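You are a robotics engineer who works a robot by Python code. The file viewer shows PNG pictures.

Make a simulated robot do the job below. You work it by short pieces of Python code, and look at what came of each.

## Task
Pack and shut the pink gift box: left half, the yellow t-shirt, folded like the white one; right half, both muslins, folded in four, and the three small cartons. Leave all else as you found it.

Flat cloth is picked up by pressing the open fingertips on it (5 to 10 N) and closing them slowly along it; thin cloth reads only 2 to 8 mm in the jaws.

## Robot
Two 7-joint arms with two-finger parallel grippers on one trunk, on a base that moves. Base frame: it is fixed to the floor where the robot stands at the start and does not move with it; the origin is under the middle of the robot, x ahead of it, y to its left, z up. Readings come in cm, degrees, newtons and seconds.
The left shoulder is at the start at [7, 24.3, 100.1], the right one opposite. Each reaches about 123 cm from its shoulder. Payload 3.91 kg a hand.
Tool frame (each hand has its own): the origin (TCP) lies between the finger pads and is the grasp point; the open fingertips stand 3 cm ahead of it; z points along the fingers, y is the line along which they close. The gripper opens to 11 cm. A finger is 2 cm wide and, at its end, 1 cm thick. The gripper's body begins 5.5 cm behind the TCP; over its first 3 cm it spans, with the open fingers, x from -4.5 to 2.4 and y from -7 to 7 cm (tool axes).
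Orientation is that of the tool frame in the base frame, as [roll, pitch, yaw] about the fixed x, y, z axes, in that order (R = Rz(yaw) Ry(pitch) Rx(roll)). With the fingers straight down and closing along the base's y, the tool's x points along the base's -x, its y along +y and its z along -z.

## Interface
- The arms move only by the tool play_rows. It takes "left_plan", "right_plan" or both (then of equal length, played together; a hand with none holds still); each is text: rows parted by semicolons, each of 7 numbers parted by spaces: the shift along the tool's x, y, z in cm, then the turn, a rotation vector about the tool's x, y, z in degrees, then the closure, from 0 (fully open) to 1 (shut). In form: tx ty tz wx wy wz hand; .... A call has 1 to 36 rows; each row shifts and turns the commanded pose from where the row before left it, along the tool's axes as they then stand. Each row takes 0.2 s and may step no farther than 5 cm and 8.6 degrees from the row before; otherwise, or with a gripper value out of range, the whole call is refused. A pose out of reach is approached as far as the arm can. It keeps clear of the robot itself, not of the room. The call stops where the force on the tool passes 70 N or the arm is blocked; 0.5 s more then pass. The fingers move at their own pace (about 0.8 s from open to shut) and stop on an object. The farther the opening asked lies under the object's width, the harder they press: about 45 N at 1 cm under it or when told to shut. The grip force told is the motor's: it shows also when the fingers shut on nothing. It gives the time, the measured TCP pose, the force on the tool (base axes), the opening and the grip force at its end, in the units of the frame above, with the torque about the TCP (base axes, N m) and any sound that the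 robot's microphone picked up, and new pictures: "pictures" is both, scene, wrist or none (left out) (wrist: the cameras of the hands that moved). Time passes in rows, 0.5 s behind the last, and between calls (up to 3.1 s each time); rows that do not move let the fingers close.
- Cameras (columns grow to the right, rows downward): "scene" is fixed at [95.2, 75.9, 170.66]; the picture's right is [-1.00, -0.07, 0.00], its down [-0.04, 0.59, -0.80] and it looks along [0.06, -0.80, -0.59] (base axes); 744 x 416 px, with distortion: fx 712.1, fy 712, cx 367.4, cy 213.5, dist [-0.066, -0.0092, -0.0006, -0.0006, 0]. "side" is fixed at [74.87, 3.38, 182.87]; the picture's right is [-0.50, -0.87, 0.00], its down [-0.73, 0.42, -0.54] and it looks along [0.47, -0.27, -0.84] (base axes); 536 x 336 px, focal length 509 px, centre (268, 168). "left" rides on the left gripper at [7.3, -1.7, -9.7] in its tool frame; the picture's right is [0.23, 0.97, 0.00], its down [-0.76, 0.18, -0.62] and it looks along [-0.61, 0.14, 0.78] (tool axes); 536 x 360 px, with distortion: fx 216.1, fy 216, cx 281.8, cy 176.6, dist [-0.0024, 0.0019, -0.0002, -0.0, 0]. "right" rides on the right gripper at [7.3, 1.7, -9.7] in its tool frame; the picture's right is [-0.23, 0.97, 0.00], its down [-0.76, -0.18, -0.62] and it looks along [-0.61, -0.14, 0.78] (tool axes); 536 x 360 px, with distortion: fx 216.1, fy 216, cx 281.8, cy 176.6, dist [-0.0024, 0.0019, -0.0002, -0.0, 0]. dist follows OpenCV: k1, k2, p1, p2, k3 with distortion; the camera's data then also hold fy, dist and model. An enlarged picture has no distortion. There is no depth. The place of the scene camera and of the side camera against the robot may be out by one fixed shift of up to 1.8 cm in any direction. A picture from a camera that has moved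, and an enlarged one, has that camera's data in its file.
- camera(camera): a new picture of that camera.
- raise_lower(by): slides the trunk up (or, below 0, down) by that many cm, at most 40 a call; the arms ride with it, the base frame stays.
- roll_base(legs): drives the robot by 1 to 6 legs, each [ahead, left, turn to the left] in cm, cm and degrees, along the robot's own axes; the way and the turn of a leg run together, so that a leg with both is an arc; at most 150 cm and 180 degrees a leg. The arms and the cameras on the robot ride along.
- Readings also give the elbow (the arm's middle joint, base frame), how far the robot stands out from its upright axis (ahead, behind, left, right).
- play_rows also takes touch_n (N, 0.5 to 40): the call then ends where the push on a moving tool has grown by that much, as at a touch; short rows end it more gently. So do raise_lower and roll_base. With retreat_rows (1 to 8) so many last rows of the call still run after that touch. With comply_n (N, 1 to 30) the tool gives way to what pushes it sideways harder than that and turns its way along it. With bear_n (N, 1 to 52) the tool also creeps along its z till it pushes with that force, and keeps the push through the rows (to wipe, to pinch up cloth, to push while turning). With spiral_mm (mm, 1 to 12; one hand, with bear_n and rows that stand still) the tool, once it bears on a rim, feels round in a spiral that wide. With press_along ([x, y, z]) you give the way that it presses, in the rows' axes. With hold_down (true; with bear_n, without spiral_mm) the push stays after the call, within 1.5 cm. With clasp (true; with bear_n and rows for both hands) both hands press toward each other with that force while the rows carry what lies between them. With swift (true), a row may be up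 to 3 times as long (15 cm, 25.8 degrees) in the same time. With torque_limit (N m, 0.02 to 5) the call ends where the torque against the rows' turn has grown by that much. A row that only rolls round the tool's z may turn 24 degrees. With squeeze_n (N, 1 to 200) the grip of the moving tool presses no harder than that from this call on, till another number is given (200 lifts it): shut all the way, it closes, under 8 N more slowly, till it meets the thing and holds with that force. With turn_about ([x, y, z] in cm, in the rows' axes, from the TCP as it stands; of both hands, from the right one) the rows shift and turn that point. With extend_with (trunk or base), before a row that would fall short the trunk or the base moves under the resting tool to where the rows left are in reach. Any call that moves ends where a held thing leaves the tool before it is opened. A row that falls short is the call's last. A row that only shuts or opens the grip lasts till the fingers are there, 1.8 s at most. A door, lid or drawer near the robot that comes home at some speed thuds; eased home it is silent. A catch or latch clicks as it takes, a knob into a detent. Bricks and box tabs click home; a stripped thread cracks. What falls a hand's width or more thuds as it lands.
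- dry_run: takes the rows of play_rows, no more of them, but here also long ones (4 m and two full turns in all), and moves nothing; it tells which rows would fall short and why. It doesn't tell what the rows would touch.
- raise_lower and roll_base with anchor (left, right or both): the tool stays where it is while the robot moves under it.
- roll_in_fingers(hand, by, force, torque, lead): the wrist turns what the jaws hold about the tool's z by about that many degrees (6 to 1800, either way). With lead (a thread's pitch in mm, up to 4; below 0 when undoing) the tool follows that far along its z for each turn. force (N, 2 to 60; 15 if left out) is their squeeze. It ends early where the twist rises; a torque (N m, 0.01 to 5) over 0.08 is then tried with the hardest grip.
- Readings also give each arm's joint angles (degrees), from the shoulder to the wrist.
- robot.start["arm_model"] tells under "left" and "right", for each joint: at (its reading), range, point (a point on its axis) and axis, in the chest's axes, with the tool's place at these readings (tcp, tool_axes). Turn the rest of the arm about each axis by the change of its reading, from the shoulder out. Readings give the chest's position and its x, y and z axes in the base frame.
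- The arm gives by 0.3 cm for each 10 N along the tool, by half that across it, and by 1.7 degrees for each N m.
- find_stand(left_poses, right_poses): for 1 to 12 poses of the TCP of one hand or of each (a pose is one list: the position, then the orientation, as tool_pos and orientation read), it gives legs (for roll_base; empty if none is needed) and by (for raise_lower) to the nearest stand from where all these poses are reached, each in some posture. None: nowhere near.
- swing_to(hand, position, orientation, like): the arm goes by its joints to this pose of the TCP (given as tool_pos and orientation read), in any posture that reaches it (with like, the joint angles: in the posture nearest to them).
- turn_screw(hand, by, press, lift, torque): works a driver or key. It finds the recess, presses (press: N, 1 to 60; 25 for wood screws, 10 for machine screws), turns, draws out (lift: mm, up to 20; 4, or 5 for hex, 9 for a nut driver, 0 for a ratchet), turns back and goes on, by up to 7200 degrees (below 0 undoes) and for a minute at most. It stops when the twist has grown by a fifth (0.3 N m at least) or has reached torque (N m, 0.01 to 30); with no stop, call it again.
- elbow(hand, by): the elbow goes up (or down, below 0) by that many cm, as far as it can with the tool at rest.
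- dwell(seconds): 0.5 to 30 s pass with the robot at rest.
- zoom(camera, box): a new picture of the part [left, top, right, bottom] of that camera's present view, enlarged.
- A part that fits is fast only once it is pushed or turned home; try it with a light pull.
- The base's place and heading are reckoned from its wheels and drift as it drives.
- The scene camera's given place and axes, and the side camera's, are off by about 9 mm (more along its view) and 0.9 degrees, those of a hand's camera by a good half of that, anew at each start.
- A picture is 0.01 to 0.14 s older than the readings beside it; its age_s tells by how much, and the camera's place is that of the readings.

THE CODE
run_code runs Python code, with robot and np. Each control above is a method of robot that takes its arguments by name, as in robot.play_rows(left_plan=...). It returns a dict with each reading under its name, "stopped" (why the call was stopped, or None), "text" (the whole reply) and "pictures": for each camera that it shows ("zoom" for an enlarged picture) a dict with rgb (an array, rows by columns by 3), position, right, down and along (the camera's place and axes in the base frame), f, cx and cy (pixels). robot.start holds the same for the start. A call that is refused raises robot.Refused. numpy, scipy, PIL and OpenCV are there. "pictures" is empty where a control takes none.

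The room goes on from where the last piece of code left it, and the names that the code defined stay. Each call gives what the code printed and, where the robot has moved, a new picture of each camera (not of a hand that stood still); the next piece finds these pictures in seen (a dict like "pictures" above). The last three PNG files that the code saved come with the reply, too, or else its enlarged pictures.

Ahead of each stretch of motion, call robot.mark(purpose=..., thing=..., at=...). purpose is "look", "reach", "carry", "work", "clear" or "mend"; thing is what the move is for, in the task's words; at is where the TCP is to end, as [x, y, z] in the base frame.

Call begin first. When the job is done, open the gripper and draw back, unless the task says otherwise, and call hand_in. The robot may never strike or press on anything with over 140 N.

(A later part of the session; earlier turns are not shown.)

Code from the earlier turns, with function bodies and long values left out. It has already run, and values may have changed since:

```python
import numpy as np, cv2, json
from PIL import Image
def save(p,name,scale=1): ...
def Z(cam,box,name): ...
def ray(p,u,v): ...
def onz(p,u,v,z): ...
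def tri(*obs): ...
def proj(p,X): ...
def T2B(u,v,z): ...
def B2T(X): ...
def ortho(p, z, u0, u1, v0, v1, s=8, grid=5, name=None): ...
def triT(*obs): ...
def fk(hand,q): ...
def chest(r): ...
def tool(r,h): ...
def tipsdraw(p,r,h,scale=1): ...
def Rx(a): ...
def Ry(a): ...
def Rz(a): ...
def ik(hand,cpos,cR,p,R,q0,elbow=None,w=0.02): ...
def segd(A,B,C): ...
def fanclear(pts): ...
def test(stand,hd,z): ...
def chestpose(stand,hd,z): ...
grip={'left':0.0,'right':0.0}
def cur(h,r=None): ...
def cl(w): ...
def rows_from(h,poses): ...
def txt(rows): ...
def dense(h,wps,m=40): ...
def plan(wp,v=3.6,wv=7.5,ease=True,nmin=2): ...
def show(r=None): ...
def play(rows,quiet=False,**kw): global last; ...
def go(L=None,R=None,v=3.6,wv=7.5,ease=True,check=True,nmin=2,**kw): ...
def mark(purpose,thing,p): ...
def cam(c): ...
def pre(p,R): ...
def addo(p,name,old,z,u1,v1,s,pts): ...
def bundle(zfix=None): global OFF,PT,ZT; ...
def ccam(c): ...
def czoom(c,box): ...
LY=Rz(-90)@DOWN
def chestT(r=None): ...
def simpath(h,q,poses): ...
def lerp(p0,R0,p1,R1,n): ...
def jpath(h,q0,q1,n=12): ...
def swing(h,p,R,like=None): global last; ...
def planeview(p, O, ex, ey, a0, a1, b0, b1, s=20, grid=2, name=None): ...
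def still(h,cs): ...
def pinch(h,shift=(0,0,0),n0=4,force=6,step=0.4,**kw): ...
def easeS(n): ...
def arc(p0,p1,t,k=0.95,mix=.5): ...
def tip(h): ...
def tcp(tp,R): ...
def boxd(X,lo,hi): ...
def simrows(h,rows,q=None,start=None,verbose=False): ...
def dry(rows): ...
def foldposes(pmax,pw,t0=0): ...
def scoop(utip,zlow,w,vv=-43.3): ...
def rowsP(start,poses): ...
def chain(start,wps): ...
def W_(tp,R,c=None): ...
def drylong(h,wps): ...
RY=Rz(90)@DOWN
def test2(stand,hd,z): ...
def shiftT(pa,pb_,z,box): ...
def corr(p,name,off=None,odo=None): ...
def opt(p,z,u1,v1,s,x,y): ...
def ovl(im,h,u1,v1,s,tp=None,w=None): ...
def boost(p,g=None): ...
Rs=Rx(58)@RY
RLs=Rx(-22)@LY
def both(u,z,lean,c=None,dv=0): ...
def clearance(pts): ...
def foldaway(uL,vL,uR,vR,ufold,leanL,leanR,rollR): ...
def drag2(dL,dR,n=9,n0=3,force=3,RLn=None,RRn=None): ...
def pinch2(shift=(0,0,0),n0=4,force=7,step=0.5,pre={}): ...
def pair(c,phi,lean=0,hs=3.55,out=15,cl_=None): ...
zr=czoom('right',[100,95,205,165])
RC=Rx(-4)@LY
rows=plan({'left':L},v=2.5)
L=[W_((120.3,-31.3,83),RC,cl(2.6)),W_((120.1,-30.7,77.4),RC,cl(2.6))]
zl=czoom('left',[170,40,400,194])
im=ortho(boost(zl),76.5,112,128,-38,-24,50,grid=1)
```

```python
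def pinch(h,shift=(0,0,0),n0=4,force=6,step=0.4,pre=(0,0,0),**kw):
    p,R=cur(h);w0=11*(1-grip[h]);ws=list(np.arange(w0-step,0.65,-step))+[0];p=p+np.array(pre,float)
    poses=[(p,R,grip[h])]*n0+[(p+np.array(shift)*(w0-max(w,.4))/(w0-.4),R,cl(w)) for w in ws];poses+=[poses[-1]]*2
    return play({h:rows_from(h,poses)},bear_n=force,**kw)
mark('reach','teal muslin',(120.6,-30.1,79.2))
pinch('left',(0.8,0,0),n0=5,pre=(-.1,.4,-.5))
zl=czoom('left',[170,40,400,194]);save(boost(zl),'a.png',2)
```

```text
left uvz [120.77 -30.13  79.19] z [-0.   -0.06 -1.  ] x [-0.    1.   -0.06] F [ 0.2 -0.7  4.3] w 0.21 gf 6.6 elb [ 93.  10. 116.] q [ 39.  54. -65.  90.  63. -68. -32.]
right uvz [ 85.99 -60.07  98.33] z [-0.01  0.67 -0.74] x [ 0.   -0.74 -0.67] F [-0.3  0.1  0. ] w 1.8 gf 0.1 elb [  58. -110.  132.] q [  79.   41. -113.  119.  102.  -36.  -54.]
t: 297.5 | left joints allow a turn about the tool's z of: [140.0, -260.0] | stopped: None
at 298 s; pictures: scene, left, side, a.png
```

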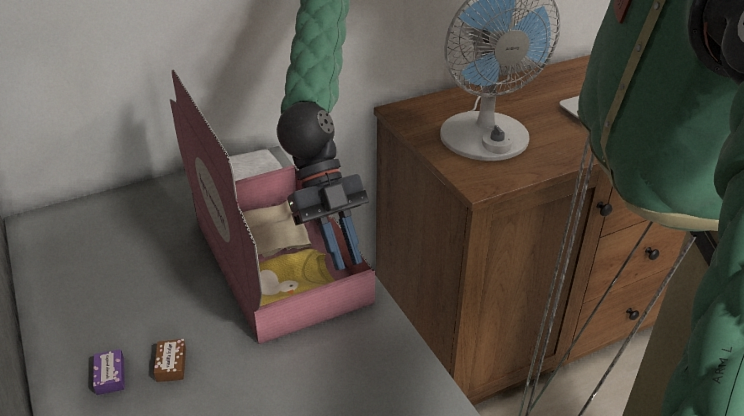

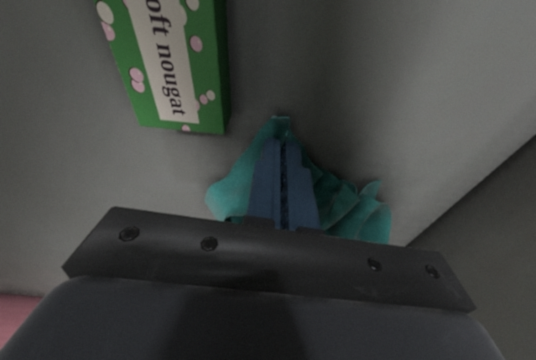

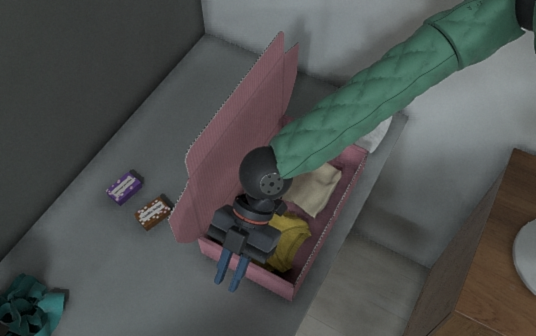

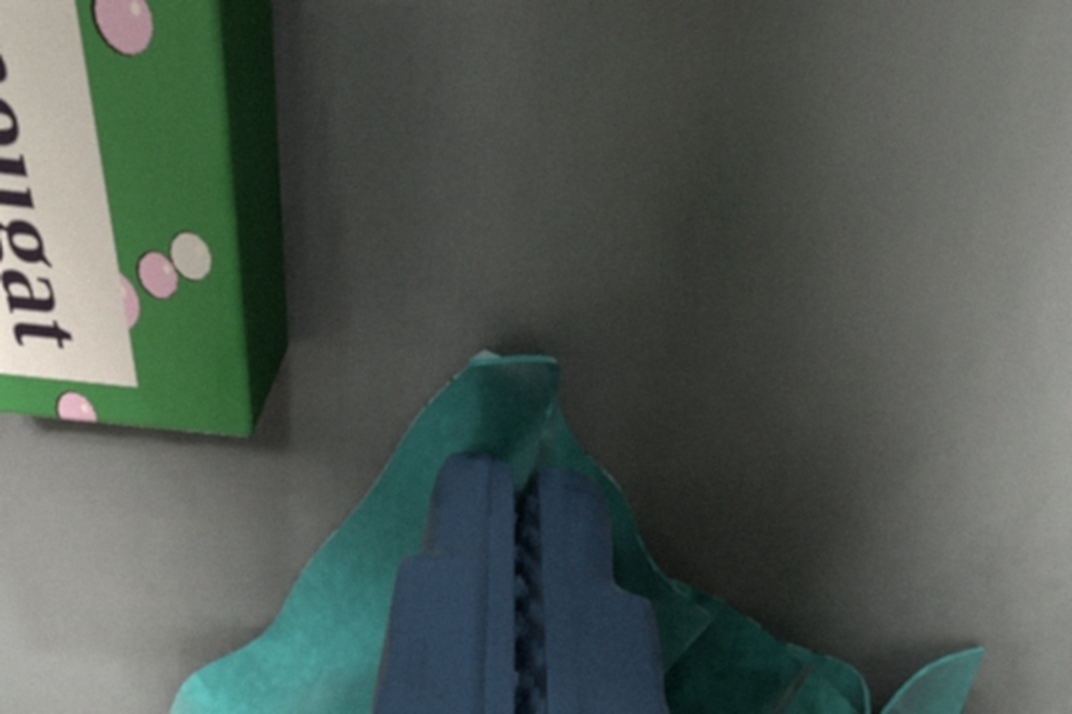

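```python
L=[W_((121.5,-32,82),RC),W_((122,-36,94),Ry(-6)@Rx(-10)@LY),W_((116,-37.5,106),Ry(-8)@Rx(-18)@LY),W_((104,-37.5,112),Rx(-22)@LY),W_((93,-37,112),RLs)]
Rr=cur('right')[1];b=tip('right')
R=[W_(b,Rr,cl(4)),W_(b,Rr,cl(4)),W_(b+[1,0,0],Rx(46)@RY,cl(4)),W_(b+[3,1,-1],Rx(53)@RY,cl(4)),W_((90,-55,94.5),Rs,cl(4))]
rows=plan({'left':L,'right':R},v=3.2,wv=6)
assert dry(rows)
mark('carry','teal muslin',L[-1][0])
play(rows)
zr=czoom('right',[170,20,400,240]);save(boost(zr),'a.png',2)
zl=czoom('left',[170,20,400,200]);save(boost(zl),'b.png',2)
```

```text
20 rows: every row is in reach
left clear (1.9, 'bottles') err 0.0 end q [ 43.  72. -54. 143.  74. -73.   1.] elb [ 90.  21. 129.]
TOO NEAR
right clear (4.0, 'lid') err 0.0 end q [  65.   40. -100.  108.  123.  -39.  -78.] elb [  57. -108.  123.]
Traceback (most recent call last):
  File "code122", line 5, in <module>
    assert dry(rows)
           ~~~^^^^^^
AssertionError
at 298 s; pictures: scene, side
```

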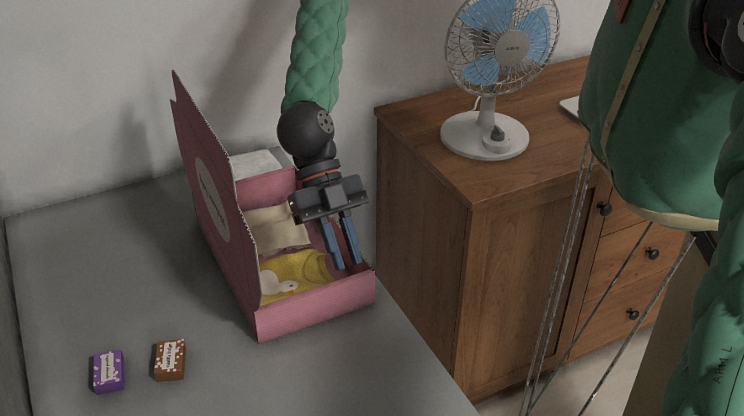

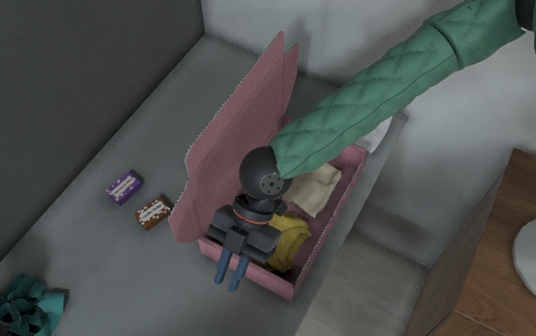

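```python
L[-1]=W_((91,-37,112),RLs);R[-1]=W_((88.5,-55,94.5),Rs,cl(4));R[-2]=W_(b+[2,1,-1],Rx(53)@RY,cl(4))
rows=plan({'left':L,'right':R},v=3.2,wv=6)
dry(rows)
mark('carry','teal muslin',L[-1][0])
play(rows)
zr=czoom('right',[170,20,400,240]);save(boost(zr),'a.png',2)
zl=czoom('left',[170,20,400,200]);save(boost(zl),'b.png',2)
```

```text
21 rows: left hand would fall short: row 21 (row 21: joint 4 at its end (1 is at the shoulder); short by 0.9 cm and 0.0 degrees; the last pose is in reach with the trunk moved by 5.0 cm; with extend_with the robot looks for a place from which the rows are in reach)
left clear (1.9, 'bottles') err 0.71 end q [ 40.  71. -52. 144.  74. -75.   2.] elb [ 90.  21. 128.]
TOO NEAR
right clear (5.5, 'lid') err 0.0 end q [  65.   41. -101.  110.  122.  -38.  -78.] elb [  56. -108.  123.]
left uvz [ 91.85 -35.84 114.55] z [-0.   -0.38 -0.93] x [-0.    0.93 -0.38] F [ 0.2 -0.2  0. ] w 0.21 gf 7.2 elb [ 89.  21. 129.] q [ 42.  72. -53. 145.  73. -73.   2.]
right uvz [ 88.53 -57.51  96.09] z [ 0.    0.85 -0.53] x [-0.01 -0.53 -0.85] F [-0.   0.1 -0.1] w 4.02 gf 0.1 elb [  56. -108.  124.] q [  66.   41. -102.  111.  121.  -37.  -76.]
t: 302.1 | left hand out of reach, approached as far as the arm can: row 21 (row 21: joint 4 at its end (1 is at the shoulder); short by 0.9 cm and 0.0 degrees) | left joints allow a turn about the tool's z of: [170.0, -170.0] | right joints allow a turn about the tool's z of: [280.0, -100.0] | stopped: None
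at 303 s; pictures: scene, right, left, side, a.png, b.png
```

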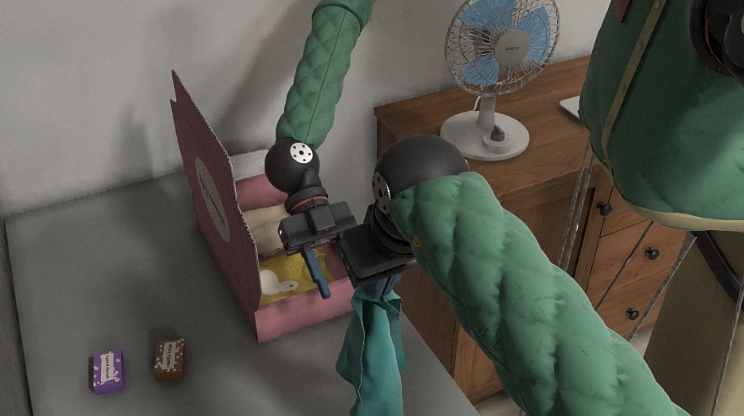

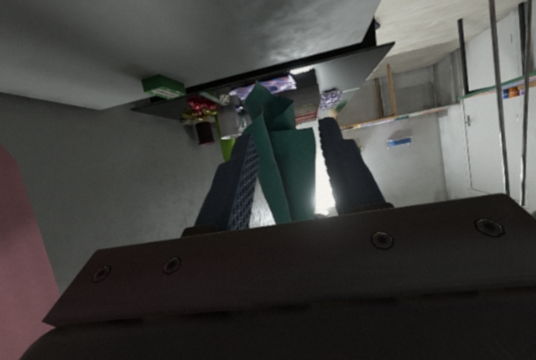

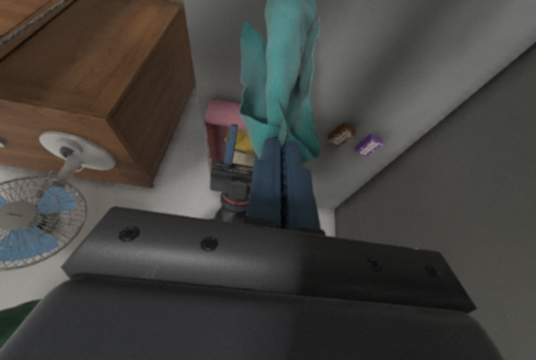

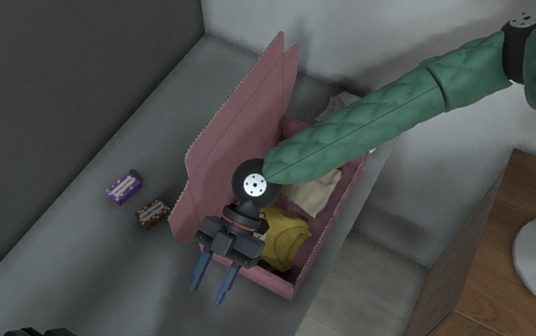

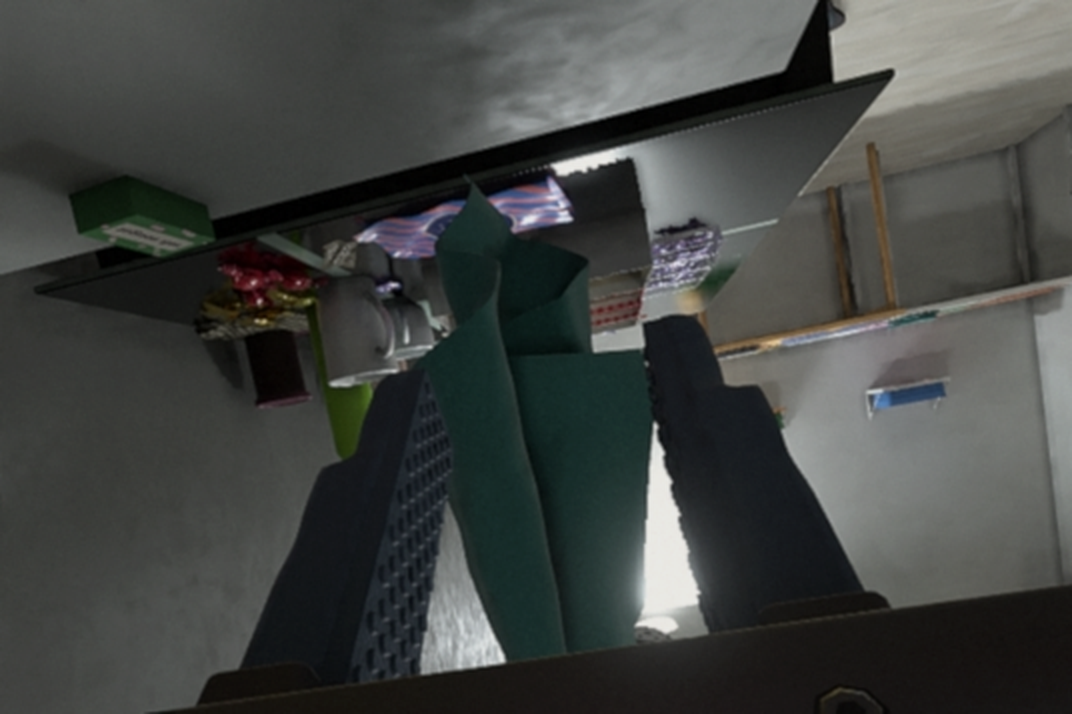

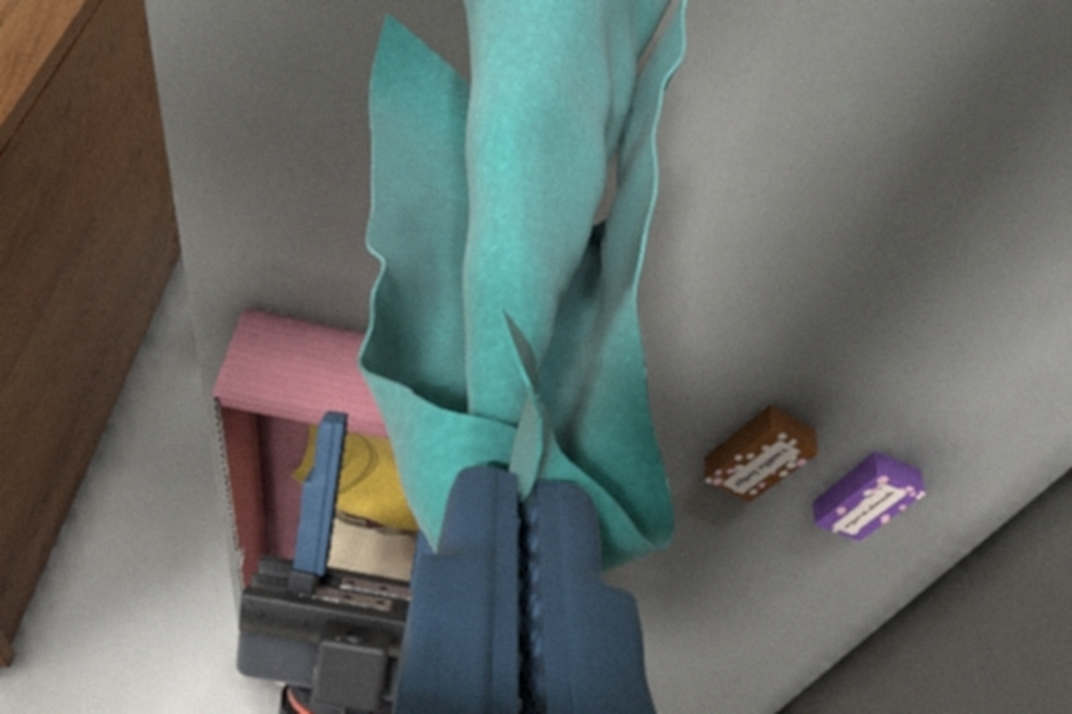

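```python
zl=czoom('left',[190,0,370,121]);save(boost(zl),'a.png',2)
zr=czoom('right',[200,70,370,230]);save(boost(zr),'b.png',2)
zs=czoom('scene',[280,270,470,416]);save(boost(zs),'c.png',1.3)
print(tip('left'))
```

```text
[ 91.84415516 -36.97339514 111.77041834]
at 306 s; pictures: a.png, b.png, c.png
```

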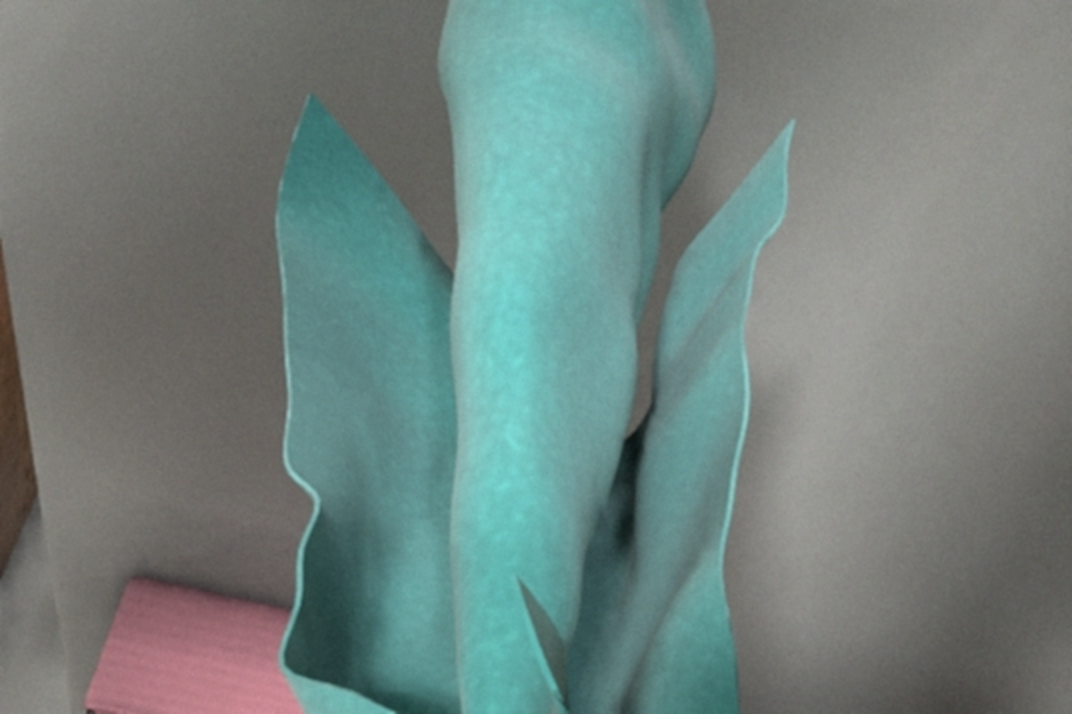

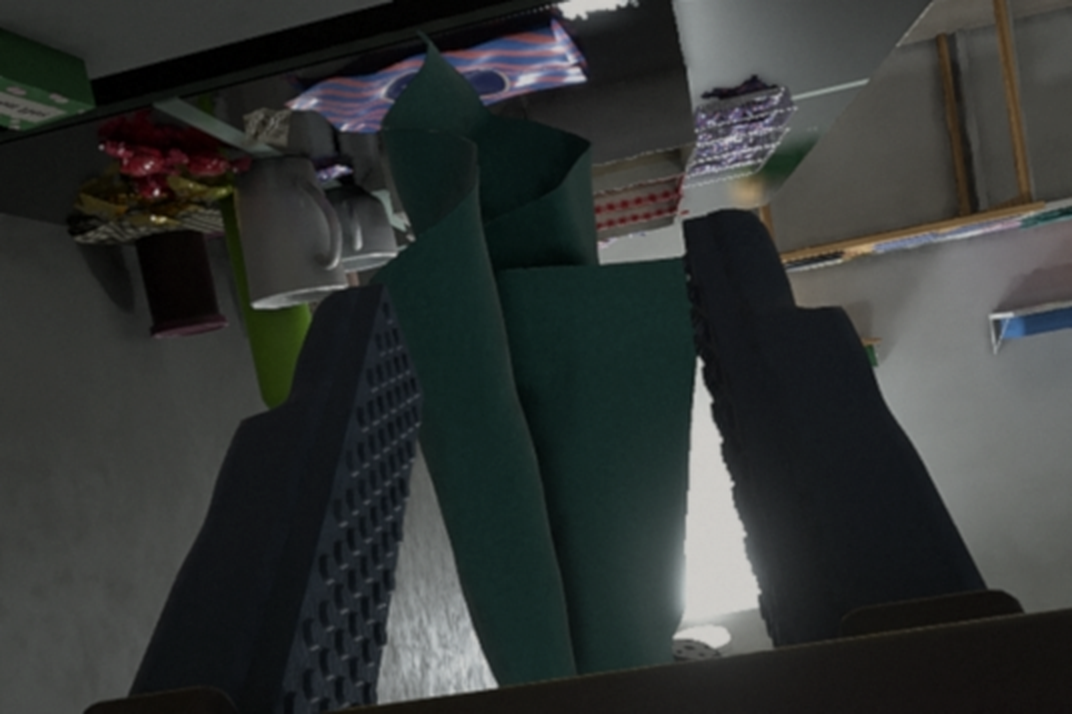

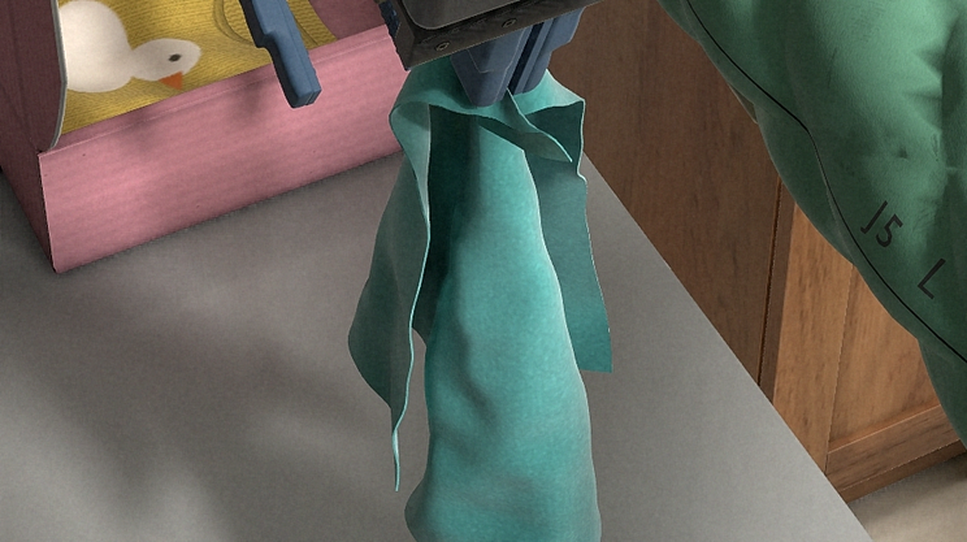

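```python
k=1.3
print('C1',triT((zl,155,47.5),(zs,611/k,372/k)),triT((zl,155,47.5),(zs,611/k,372/k),(zr,344,129)))
print('C2',triT((zl,397,60),(zs,398/k,490/k)),triT((zl,397,60),(zs,398/k,490/k),(zr,186,138)))
print('C1 kink',triT((zl,158,250),(zs,580/k,177/k)))
print('C1 top',triT((zl,141,333),(zs,584/k,100/k)))
print('C2 kink',triT((zl,381,121),(zs,394/k,432/k)))
print('C2 lower edge',triT((zl,339,135),(zs,385/k,400/k)), triT((zr,237,70),(zs,350/k,345/k)))
print('C1 lower edge',triT((zl,226,136),(zr,270,133)))
print('held corner',triT((zl,259,288),(zs,571/k,162/k)))
# lower edge of C1 flap by plane cuts
for x,y in[(400,205),(452,272)]:
    print([np.round(B2T(onz(zl,x/2,y/2,zz)),1) for zz in(88,89,90,91,92)])
for x,y in[(600,265),(500,270)]:
    print([np.round(B2T(onz(zr,x/2,y/2,zz)),1) for zz in(88,89,90,91,92)])
```

```text
C1 (array([ 85.9, -38.9,  91.7]), [0.04, 0.04]) (array([ 86. , -38.4,  92.6]), [0.05, 0.34, 0.37])
C2 (array([ 95.5, -37. ,  92.1]), [0.34, 0.34]) (array([ 95.5, -37.5,  91.3]), [0.4, 0.42, 0.16])
C1 kink (array([ 88.1, -38.4, 103.9]), [0.12, 0.12])
C1 top (array([ 88.3, -37.9, 108.1]), [0.03, 0.03])
C2 kink (array([ 95.3, -38.2,  94.1]), [0.15, 0.15])
C2 lower edge (array([ 94.2, -40.5,  92.3]), [0.55, 0.55]) (array([ 91.8, -46.2,  89.5]), [1.55, 1.55])
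C1 lower edge (array([ 89.5, -41.2,  92.4]), [0.3, 0.3])
held corner (array([ 90.9, -34.1, 109.8]), [0.02, 0.02])
[array([ 87.6, -42.4,  88. ]), array([ 87.7, -41.9,  89. ]), array([ 87.8, -41.4,  90. ]), array([ 87.9, -40.8,  91. ]), array([ 87.9, -40.3,  92. ])]
[array([ 89.1, -43.7,  88. ]), array([ 89.1, -43.1,  89. ]), array([ 89.2, -42.5,  90. ]), array([ 89.2, -42. ,  91. ]), array([ 89.2, -41.4,  92. ])]
[array([90. ,  8.8, 88. ]), array([89.6, -1.8, 89. ]), array([ 89.2, -12.4,  90. ]), array([ 88.8, -23.1,  91. ]), array([ 88.4, -33.7,  92. ])]
[array([96.3, -2.2, 88. ]), array([ 95.1, -11.3,  89. ]), array([ 93.8, -20.4,  90. ]), array([ 92.6, -29.6,  91. ]), array([ 91.3, -38.7,  92. ])]
at 306 s; pictures: none, as the robot has not moved
```

```python
RL3=Rx(-20)@Rz(65)@LY; RR3=Rz(-60)@Rs
L=[W_((93.5,-35.5,112),Rx(-21)@Rz(32)@LY),W_((95.5,-34,112),RL3)]
R=[W_((86,-51,96.5),Rz(-30)@Rs,cl(4)),W_((85.5,-45,98),RR3,cl(4))]
rows=plan({'left':L,'right':R},v=2.5,wv=5.5)
assert dry(rows)
mark('reach','teal muslin',R[-1][0])
play(rows)
zl=czoom('left',[150,0,420,181]);save(boost(zl),'a.png',2)
zr=czoom('right',[170,50,400,230]);save(boost(zr),'b.png',2)
zs=czoom('scene',[250,270,470,416]);save(boost(zs),'c.png',1.3)
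```

```text
14 rows: every row is in reach
left clear (23.6, 'bottles') err 0.0 end q [ 40.  74. -49. 141.  77. -74.  61.] elb [ 88.  23. 130.]
right clear (-6.6, 'fan') err 0.01 end q [ 21.  32. -70. 133.   5. -54.  31.] elb [ 40. -93.  98.]
TOO NEAR
Traceback (most recent call last):
  File "code126", line 5, in <module>
    assert dry(rows)
           ~~~^^^^^^
AssertionError
at 308 s; pictures: scene, side
```

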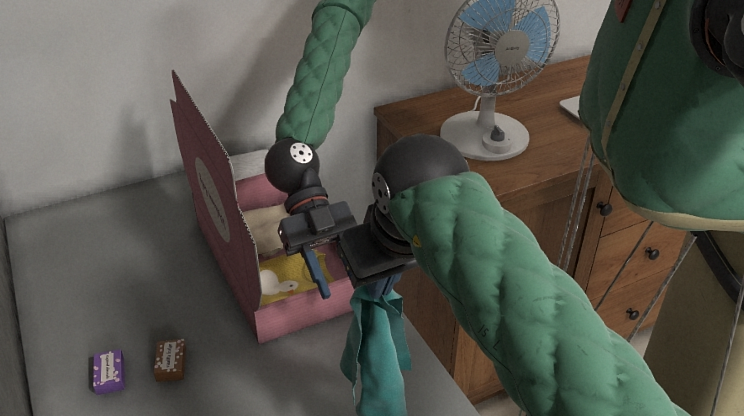

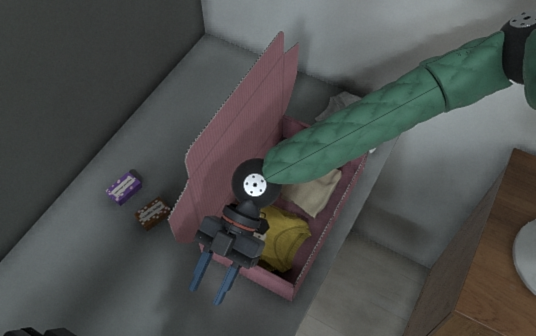

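```python
for yr in(0,-10,-20):
    yl=125+yr
    RL3=Rx(-18)@Rz(yl)@LY; RR3=Rz(yr)@Rs
    ax=np.array([95,-35.0,0]);C=ax+Rz(yl)@np.array([-5.9,-.3,0])+[0,0,92.3]
    hd=Rz(yr)@np.array([0,1,0]);g=C+2.8*hd+[0,0,1.2];pre=g-8*RR3[:,2]
    L=[W_((93.5,-35,112),Rx(-20)@Rz(yl/2)@LY),W_((95,-33.5,112),RL3)]
    R=[W_((tip('right')+pre)/2,Rz(yr/2)@Rs,cl(4)),W_(pre,RR3,cl(4))]
    print(yr,np.round(C,1),np.round(pre,1))
    rows=plan({'left':L+[L[-1]],'right':R+[W_(g,RR3,cl(4))]},v=3,wv=7);dry(rows)
```

```text
0 [ 98.6 -39.7  92.3] [ 98.6 -43.6  97.7]
23 rows: every row is in reach
left clear (23.6, 'bottles') err 0.0 end q [ 37.  73. -47. 141.  77. -77. 121.] elb [ 88.  23. 129.]
right clear (-1.6, 'lid') err 0.0 end q [  67.   19. -103.   97.  119.  -31.  -67.] elb [ 72. -95. 121.]
TOO NEAR
-10 [ 97.8 -40.2  92.3] [ 97.1 -44.1  97.7]
22 rows: every row is in reach
left clear (23.6, 'bottles') err 0.0 end q [ 38.  74. -47. 141.  77. -77. 111.] elb [ 88.  23. 129.]
right clear (1.4, 'lid') err 0.0 end q [  71.   20. -110.  102.  112.  -17.  -53.] elb [ 73. -96. 124.]
TOO NEAR
-20 [ 96.8 -40.6  92.3] [ 95.5 -44.4  97.7]
20 rows: every row is in reach
left clear (23.6, 'bottles') err 0.0 end q [ 38.  74. -48. 141.  77. -77. 102.] elb [ 88.  23. 129.]
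right clear (4.6, 'lid') err 0.0 end q [  87.   12. -131.  107.  116.    9.  -39.] elb [ 80. -92. 137.]
at 308 s; pictures: scene, side
```

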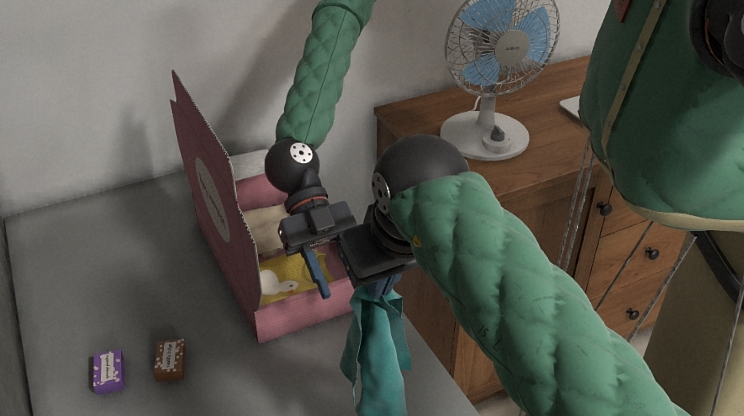

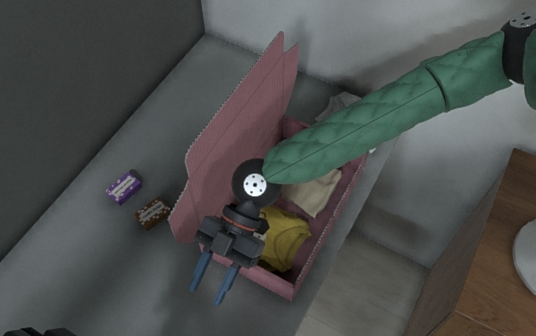

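```python
for yr,pit in((-15,45),(-20,42),(-12,48)):
    yl=125+yr
    RL3=Rx(-18)@Rz(yl)@LY; RR3=Rz(yr)@Rx(pit)@RY
    ax=np.array([93.5,-32.5,0]);C=ax+Rz(yl)@np.array([-5.9,-.3,0])+[0,0,91.8]
    hd=Rz(yr)@np.array([0,1,0]);g=C+2.8*hd+[0,0,1.2];pre=g-8*RR3[:,2]
    L=[W_((93,-34,111.7),Rx(-20)@Rz(yl/2)@LY),W_((93.5,-31,111.5),RL3)]
    R=[W_((tip('right')+pre)/2,Rz(yr/2)@Rx((58+pit)/2)@RY,cl(4)),W_(pre,RR3,cl(4))]
    print(yr,pit,np.round(C,1),np.round(pre,1))
    rows=plan({'left':L+[L[-1]],'right':R+[W_(g,RR3,cl(4))]},v=3,wv=7);dry(rows)
```

```text
-15 45 [ 95.8 -37.9  91.8] [ 95.1 -40.7  98.7]
21 rows: every row is in reach
left clear (23.6, 'bottles') err 0.0 end q [ 36.  79. -48. 143.  77. -73. 106.] elb [ 86.  25. 133.]
right clear (4.8, 'lid') err 0.0 end q [  78.   14. -115.  107.   69.  -22.   -1.] elb [ 77. -93. 129.]
-20 42 [ 95.3 -38.1  91.8] [ 94.4 -40.5  98.9]
20 rows: every row is in reach
left clear (23.6, 'bottles') err 0.0 end q [ 37.  79. -48. 143.  77. -73. 101.] elb [ 86.  25. 133.]
right clear (5.5, 'lid') err 0.0 end q [  74.   16. -111.  109.   60.  -30.    9.] elb [ 76. -94. 126.]
-12 48 [ 96.1 -37.8  91.8] [ 95.4 -40.9  98.4]
21 rows: every row is in reach
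left clear (23.6, 'bottles') err 0.0 end q [ 36.  79. -48. 143.  77. -73. 109.] elb [ 86.  25. 132.]
right clear (4.3, 'lid') err 0.0 end q [  81.   13. -120.  106.   80.  -15.  -11.] elb [ 78. -92. 132.]
at 308 s; pictures: scene, side
```

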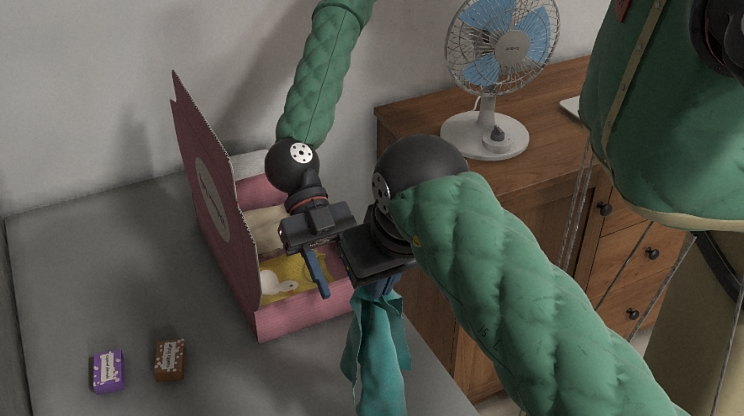

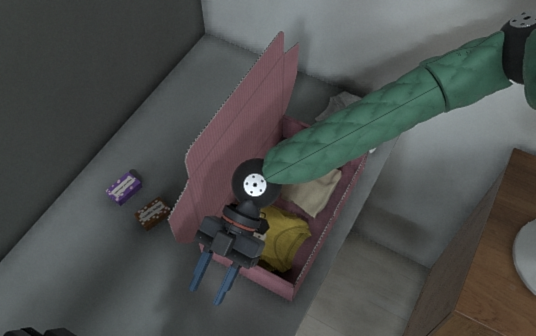

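```python
yr,pit=-20,42;yl=105
RL3=Rx(-18)@Rz(yl)@LY; RR3=Rz(yr)@Rx(pit)@RY
pre=np.array([93.3,-43.0,99.0])
L=[W_((93,-34,111.7),Rx(-20)@Rz(yl/2)@LY),W_((93.5,-31,111.5),RL3)]
R=[W_((90.5,-51,96.5),Rz(yr*.4)@Rx(48)@RY,cl(4)),W_(pre,RR3,cl(4))]
rows=plan({'left':L,'right':R},v=3,wv=6.5);assert dry(rows)
mark('reach','teal muslin',R[-1][0])
play(rows)
zl=czoom('left',[130,0,440,208]);save(boost(zl),'a.png',2)
zr=czoom('right',[170,30,400,230]);save(boost(zr),'b.png',2)
zs=czoom('scene',[250,270,470,416]);save(boost(zs),'c.png',1.3)
```

```text
19 rows: every row is in reach
left clear (23.6, 'bottles') err 0.0 end q [ 36.  79. -48. 143.  77. -73. 101.] elb [ 86.  25. 133.]
right clear (5.6, 'lid') err 0.0 end q [  79.   25. -111.  118.   65.  -31.    5.] elb [  71. -101.  131.]
left uvz [ 93.53 -30.07 114.38] z [ 0.   -0.31 -0.95] x [-0.97 -0.24  0.07] F [ 0.1 -0.2  0. ] w 0.21 gf 6.7 elb [ 85.  25. 133.] q [ 36.  80. -47. 144.  77. -73. 101.]
right uvz [ 92.57 -44.93 101.28] z [ 0.23  0.63 -0.74] x [-0.25 -0.7  -0.67] F [-0.1  0.1  0.1] w 4.02 gf 0.0 elb [  72. -101.  134.] q [  82.   24. -114.  119.   63.  -28.    9.]
t: 311.9 | left joints allow a turn about the tool's z of: [270.0, -70.0] | right joints allow a turn about the tool's z of: [220.0, -320.0] | stopped: None
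at 313 s; pictures: scene, right, left, side, a.png, b.png, c.png
```

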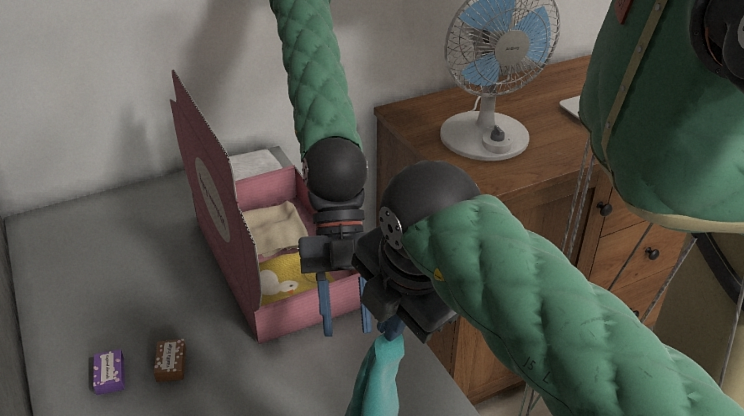

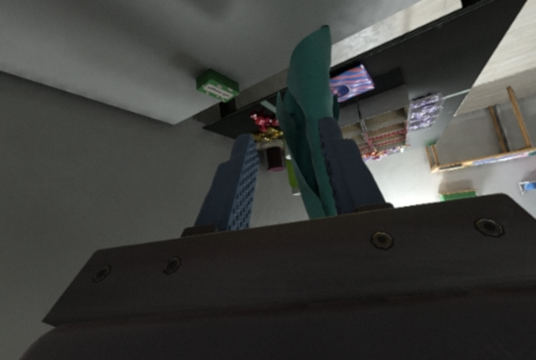

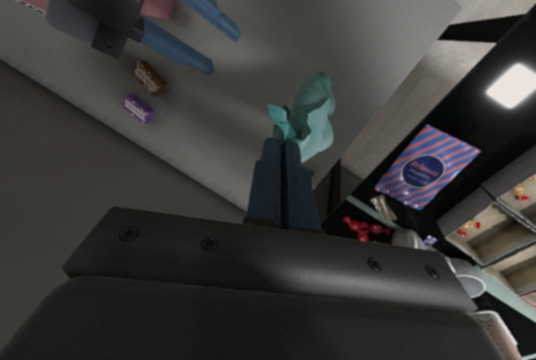

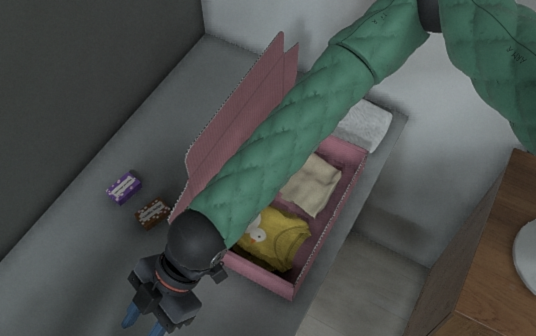

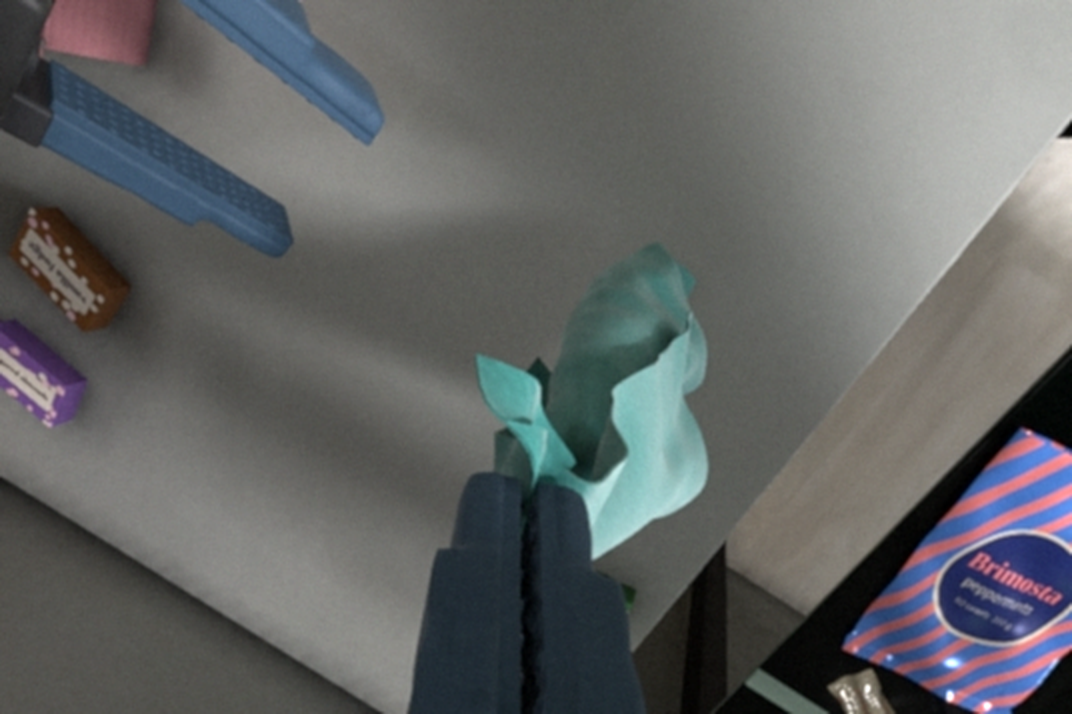

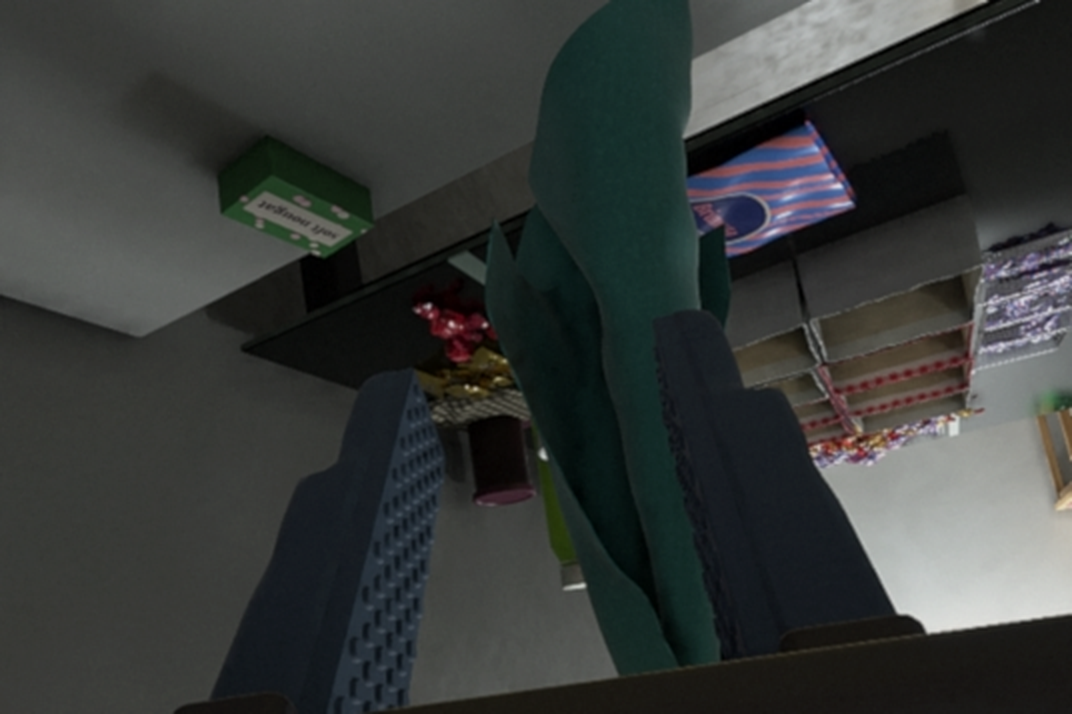

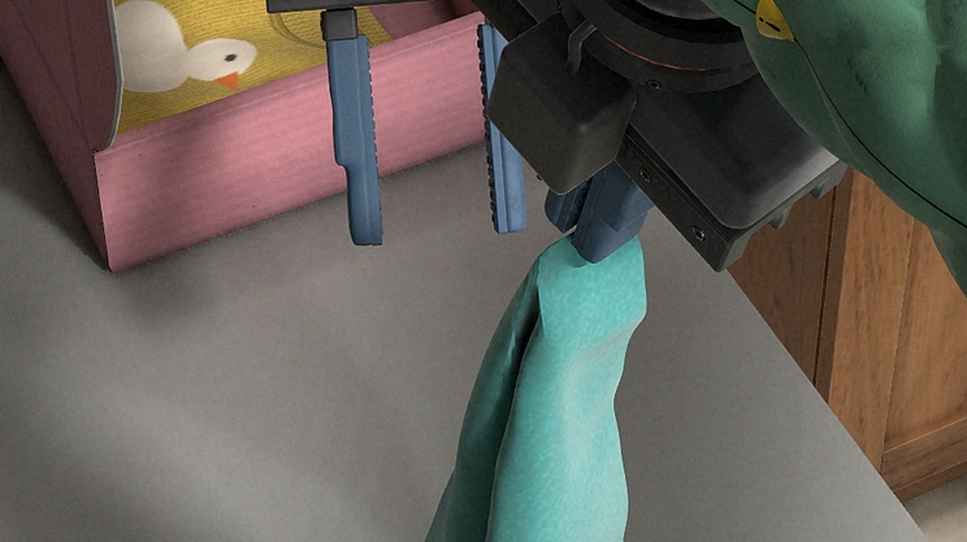

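```python
zl=czoom('left',[225,45,375,160]);save(boost(zl),'a.png',2)
zr=czoom('right',[200,10,400,230]);save(boost(zr,),'b.png',2)
zs=czoom('scene',[310,310,470,416]);save(boost(zs),'c.png',1.3)
```

```text
at 313 s; pictures: a.png, b.png, c.png
```

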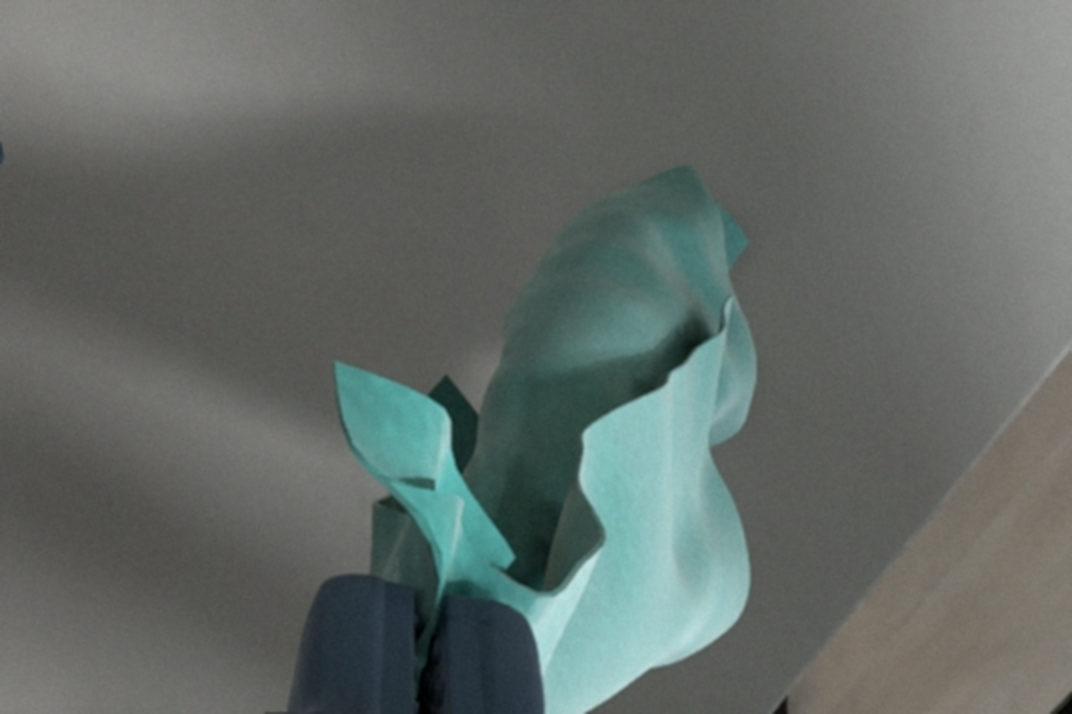

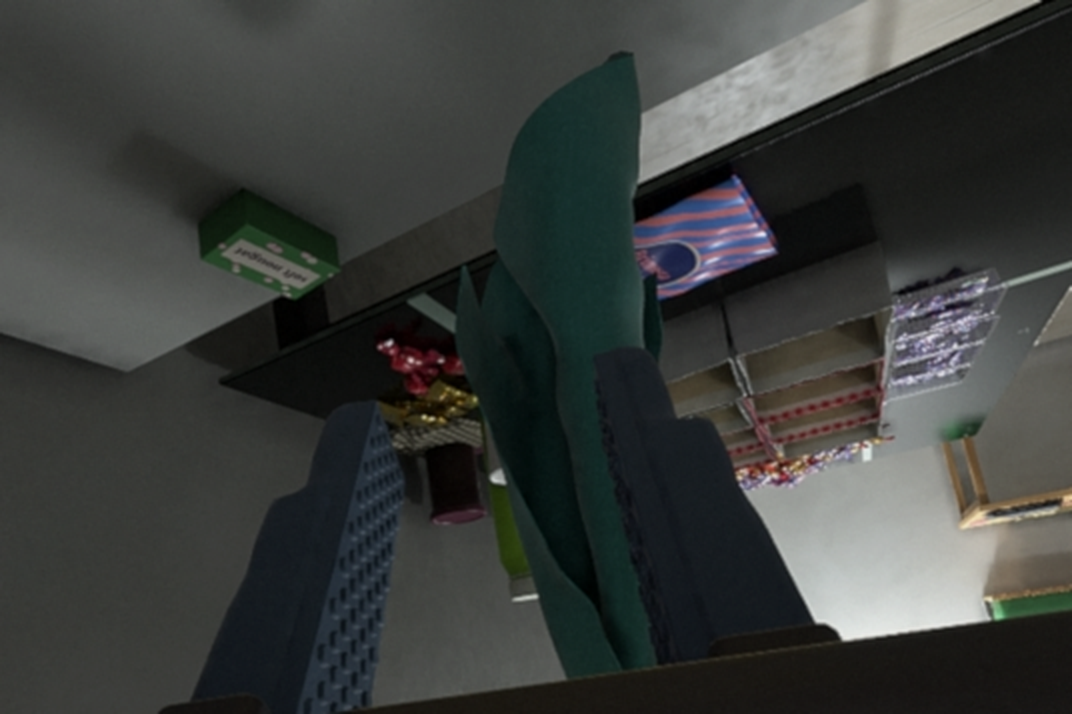

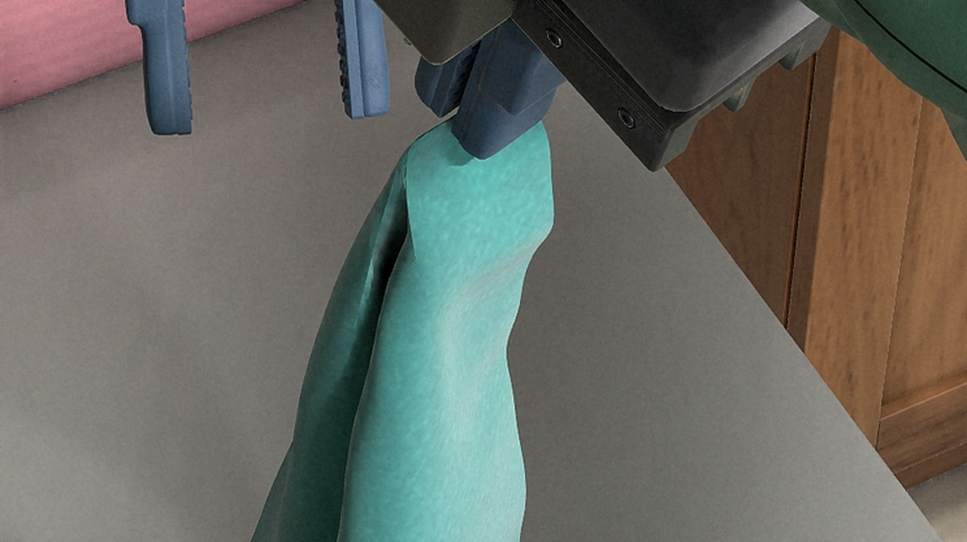

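```python
print('C1?',triT((zl,447/2,375/2),(zr,464/2,265/2)))
print('C2?',triT((zl,730/2,297/2),(zr,655/2,275/2)))
print('bottom',triT((zl,688/2,167/2),(zr,630/2,53/2)),triT((zl,747/2,242/2),(zr,612/2,55/2)))
zr2=czoom('right',[255,75,345,215]);save(boost(zr2,3.5),'a.png',2)
zr3=czoom('right',[262,78,322,118]);save(boost(zr3,4),'b.png',2)
for zz in(88,90,92,94):print(zz,np.round(B2T(onz(zl,447/2,375/2,zz)),1),np.round(B2T(onz(zr,464/2,265/2,zz)),1))
```

```text
C1? (array([ 97.3, -34.8,  90.2]), [0.04, 0.04])
C2? (array([ 92. , -29.8,  90.5]), [0.06, 0.06])
bottom (array([ 90.9, -32.6,  83.8]), [0.05, 0.05]) (array([ 92. , -30.1,  81.3]), [0.04, 0.04])
88 [ 97.9 -35.1  88. ] [ 98.9 -31.6  88. ]
90 [ 97.3 -34.9  90. ] [ 97.5 -34.6  90. ]
92 [ 96.7 -34.6  92. ] [ 96.  -37.5  92. ]
94 [ 96.1 -34.4  94. ] [ 94.6 -40.5  94. ]
at 313 s; pictures: a.png, b.png
```

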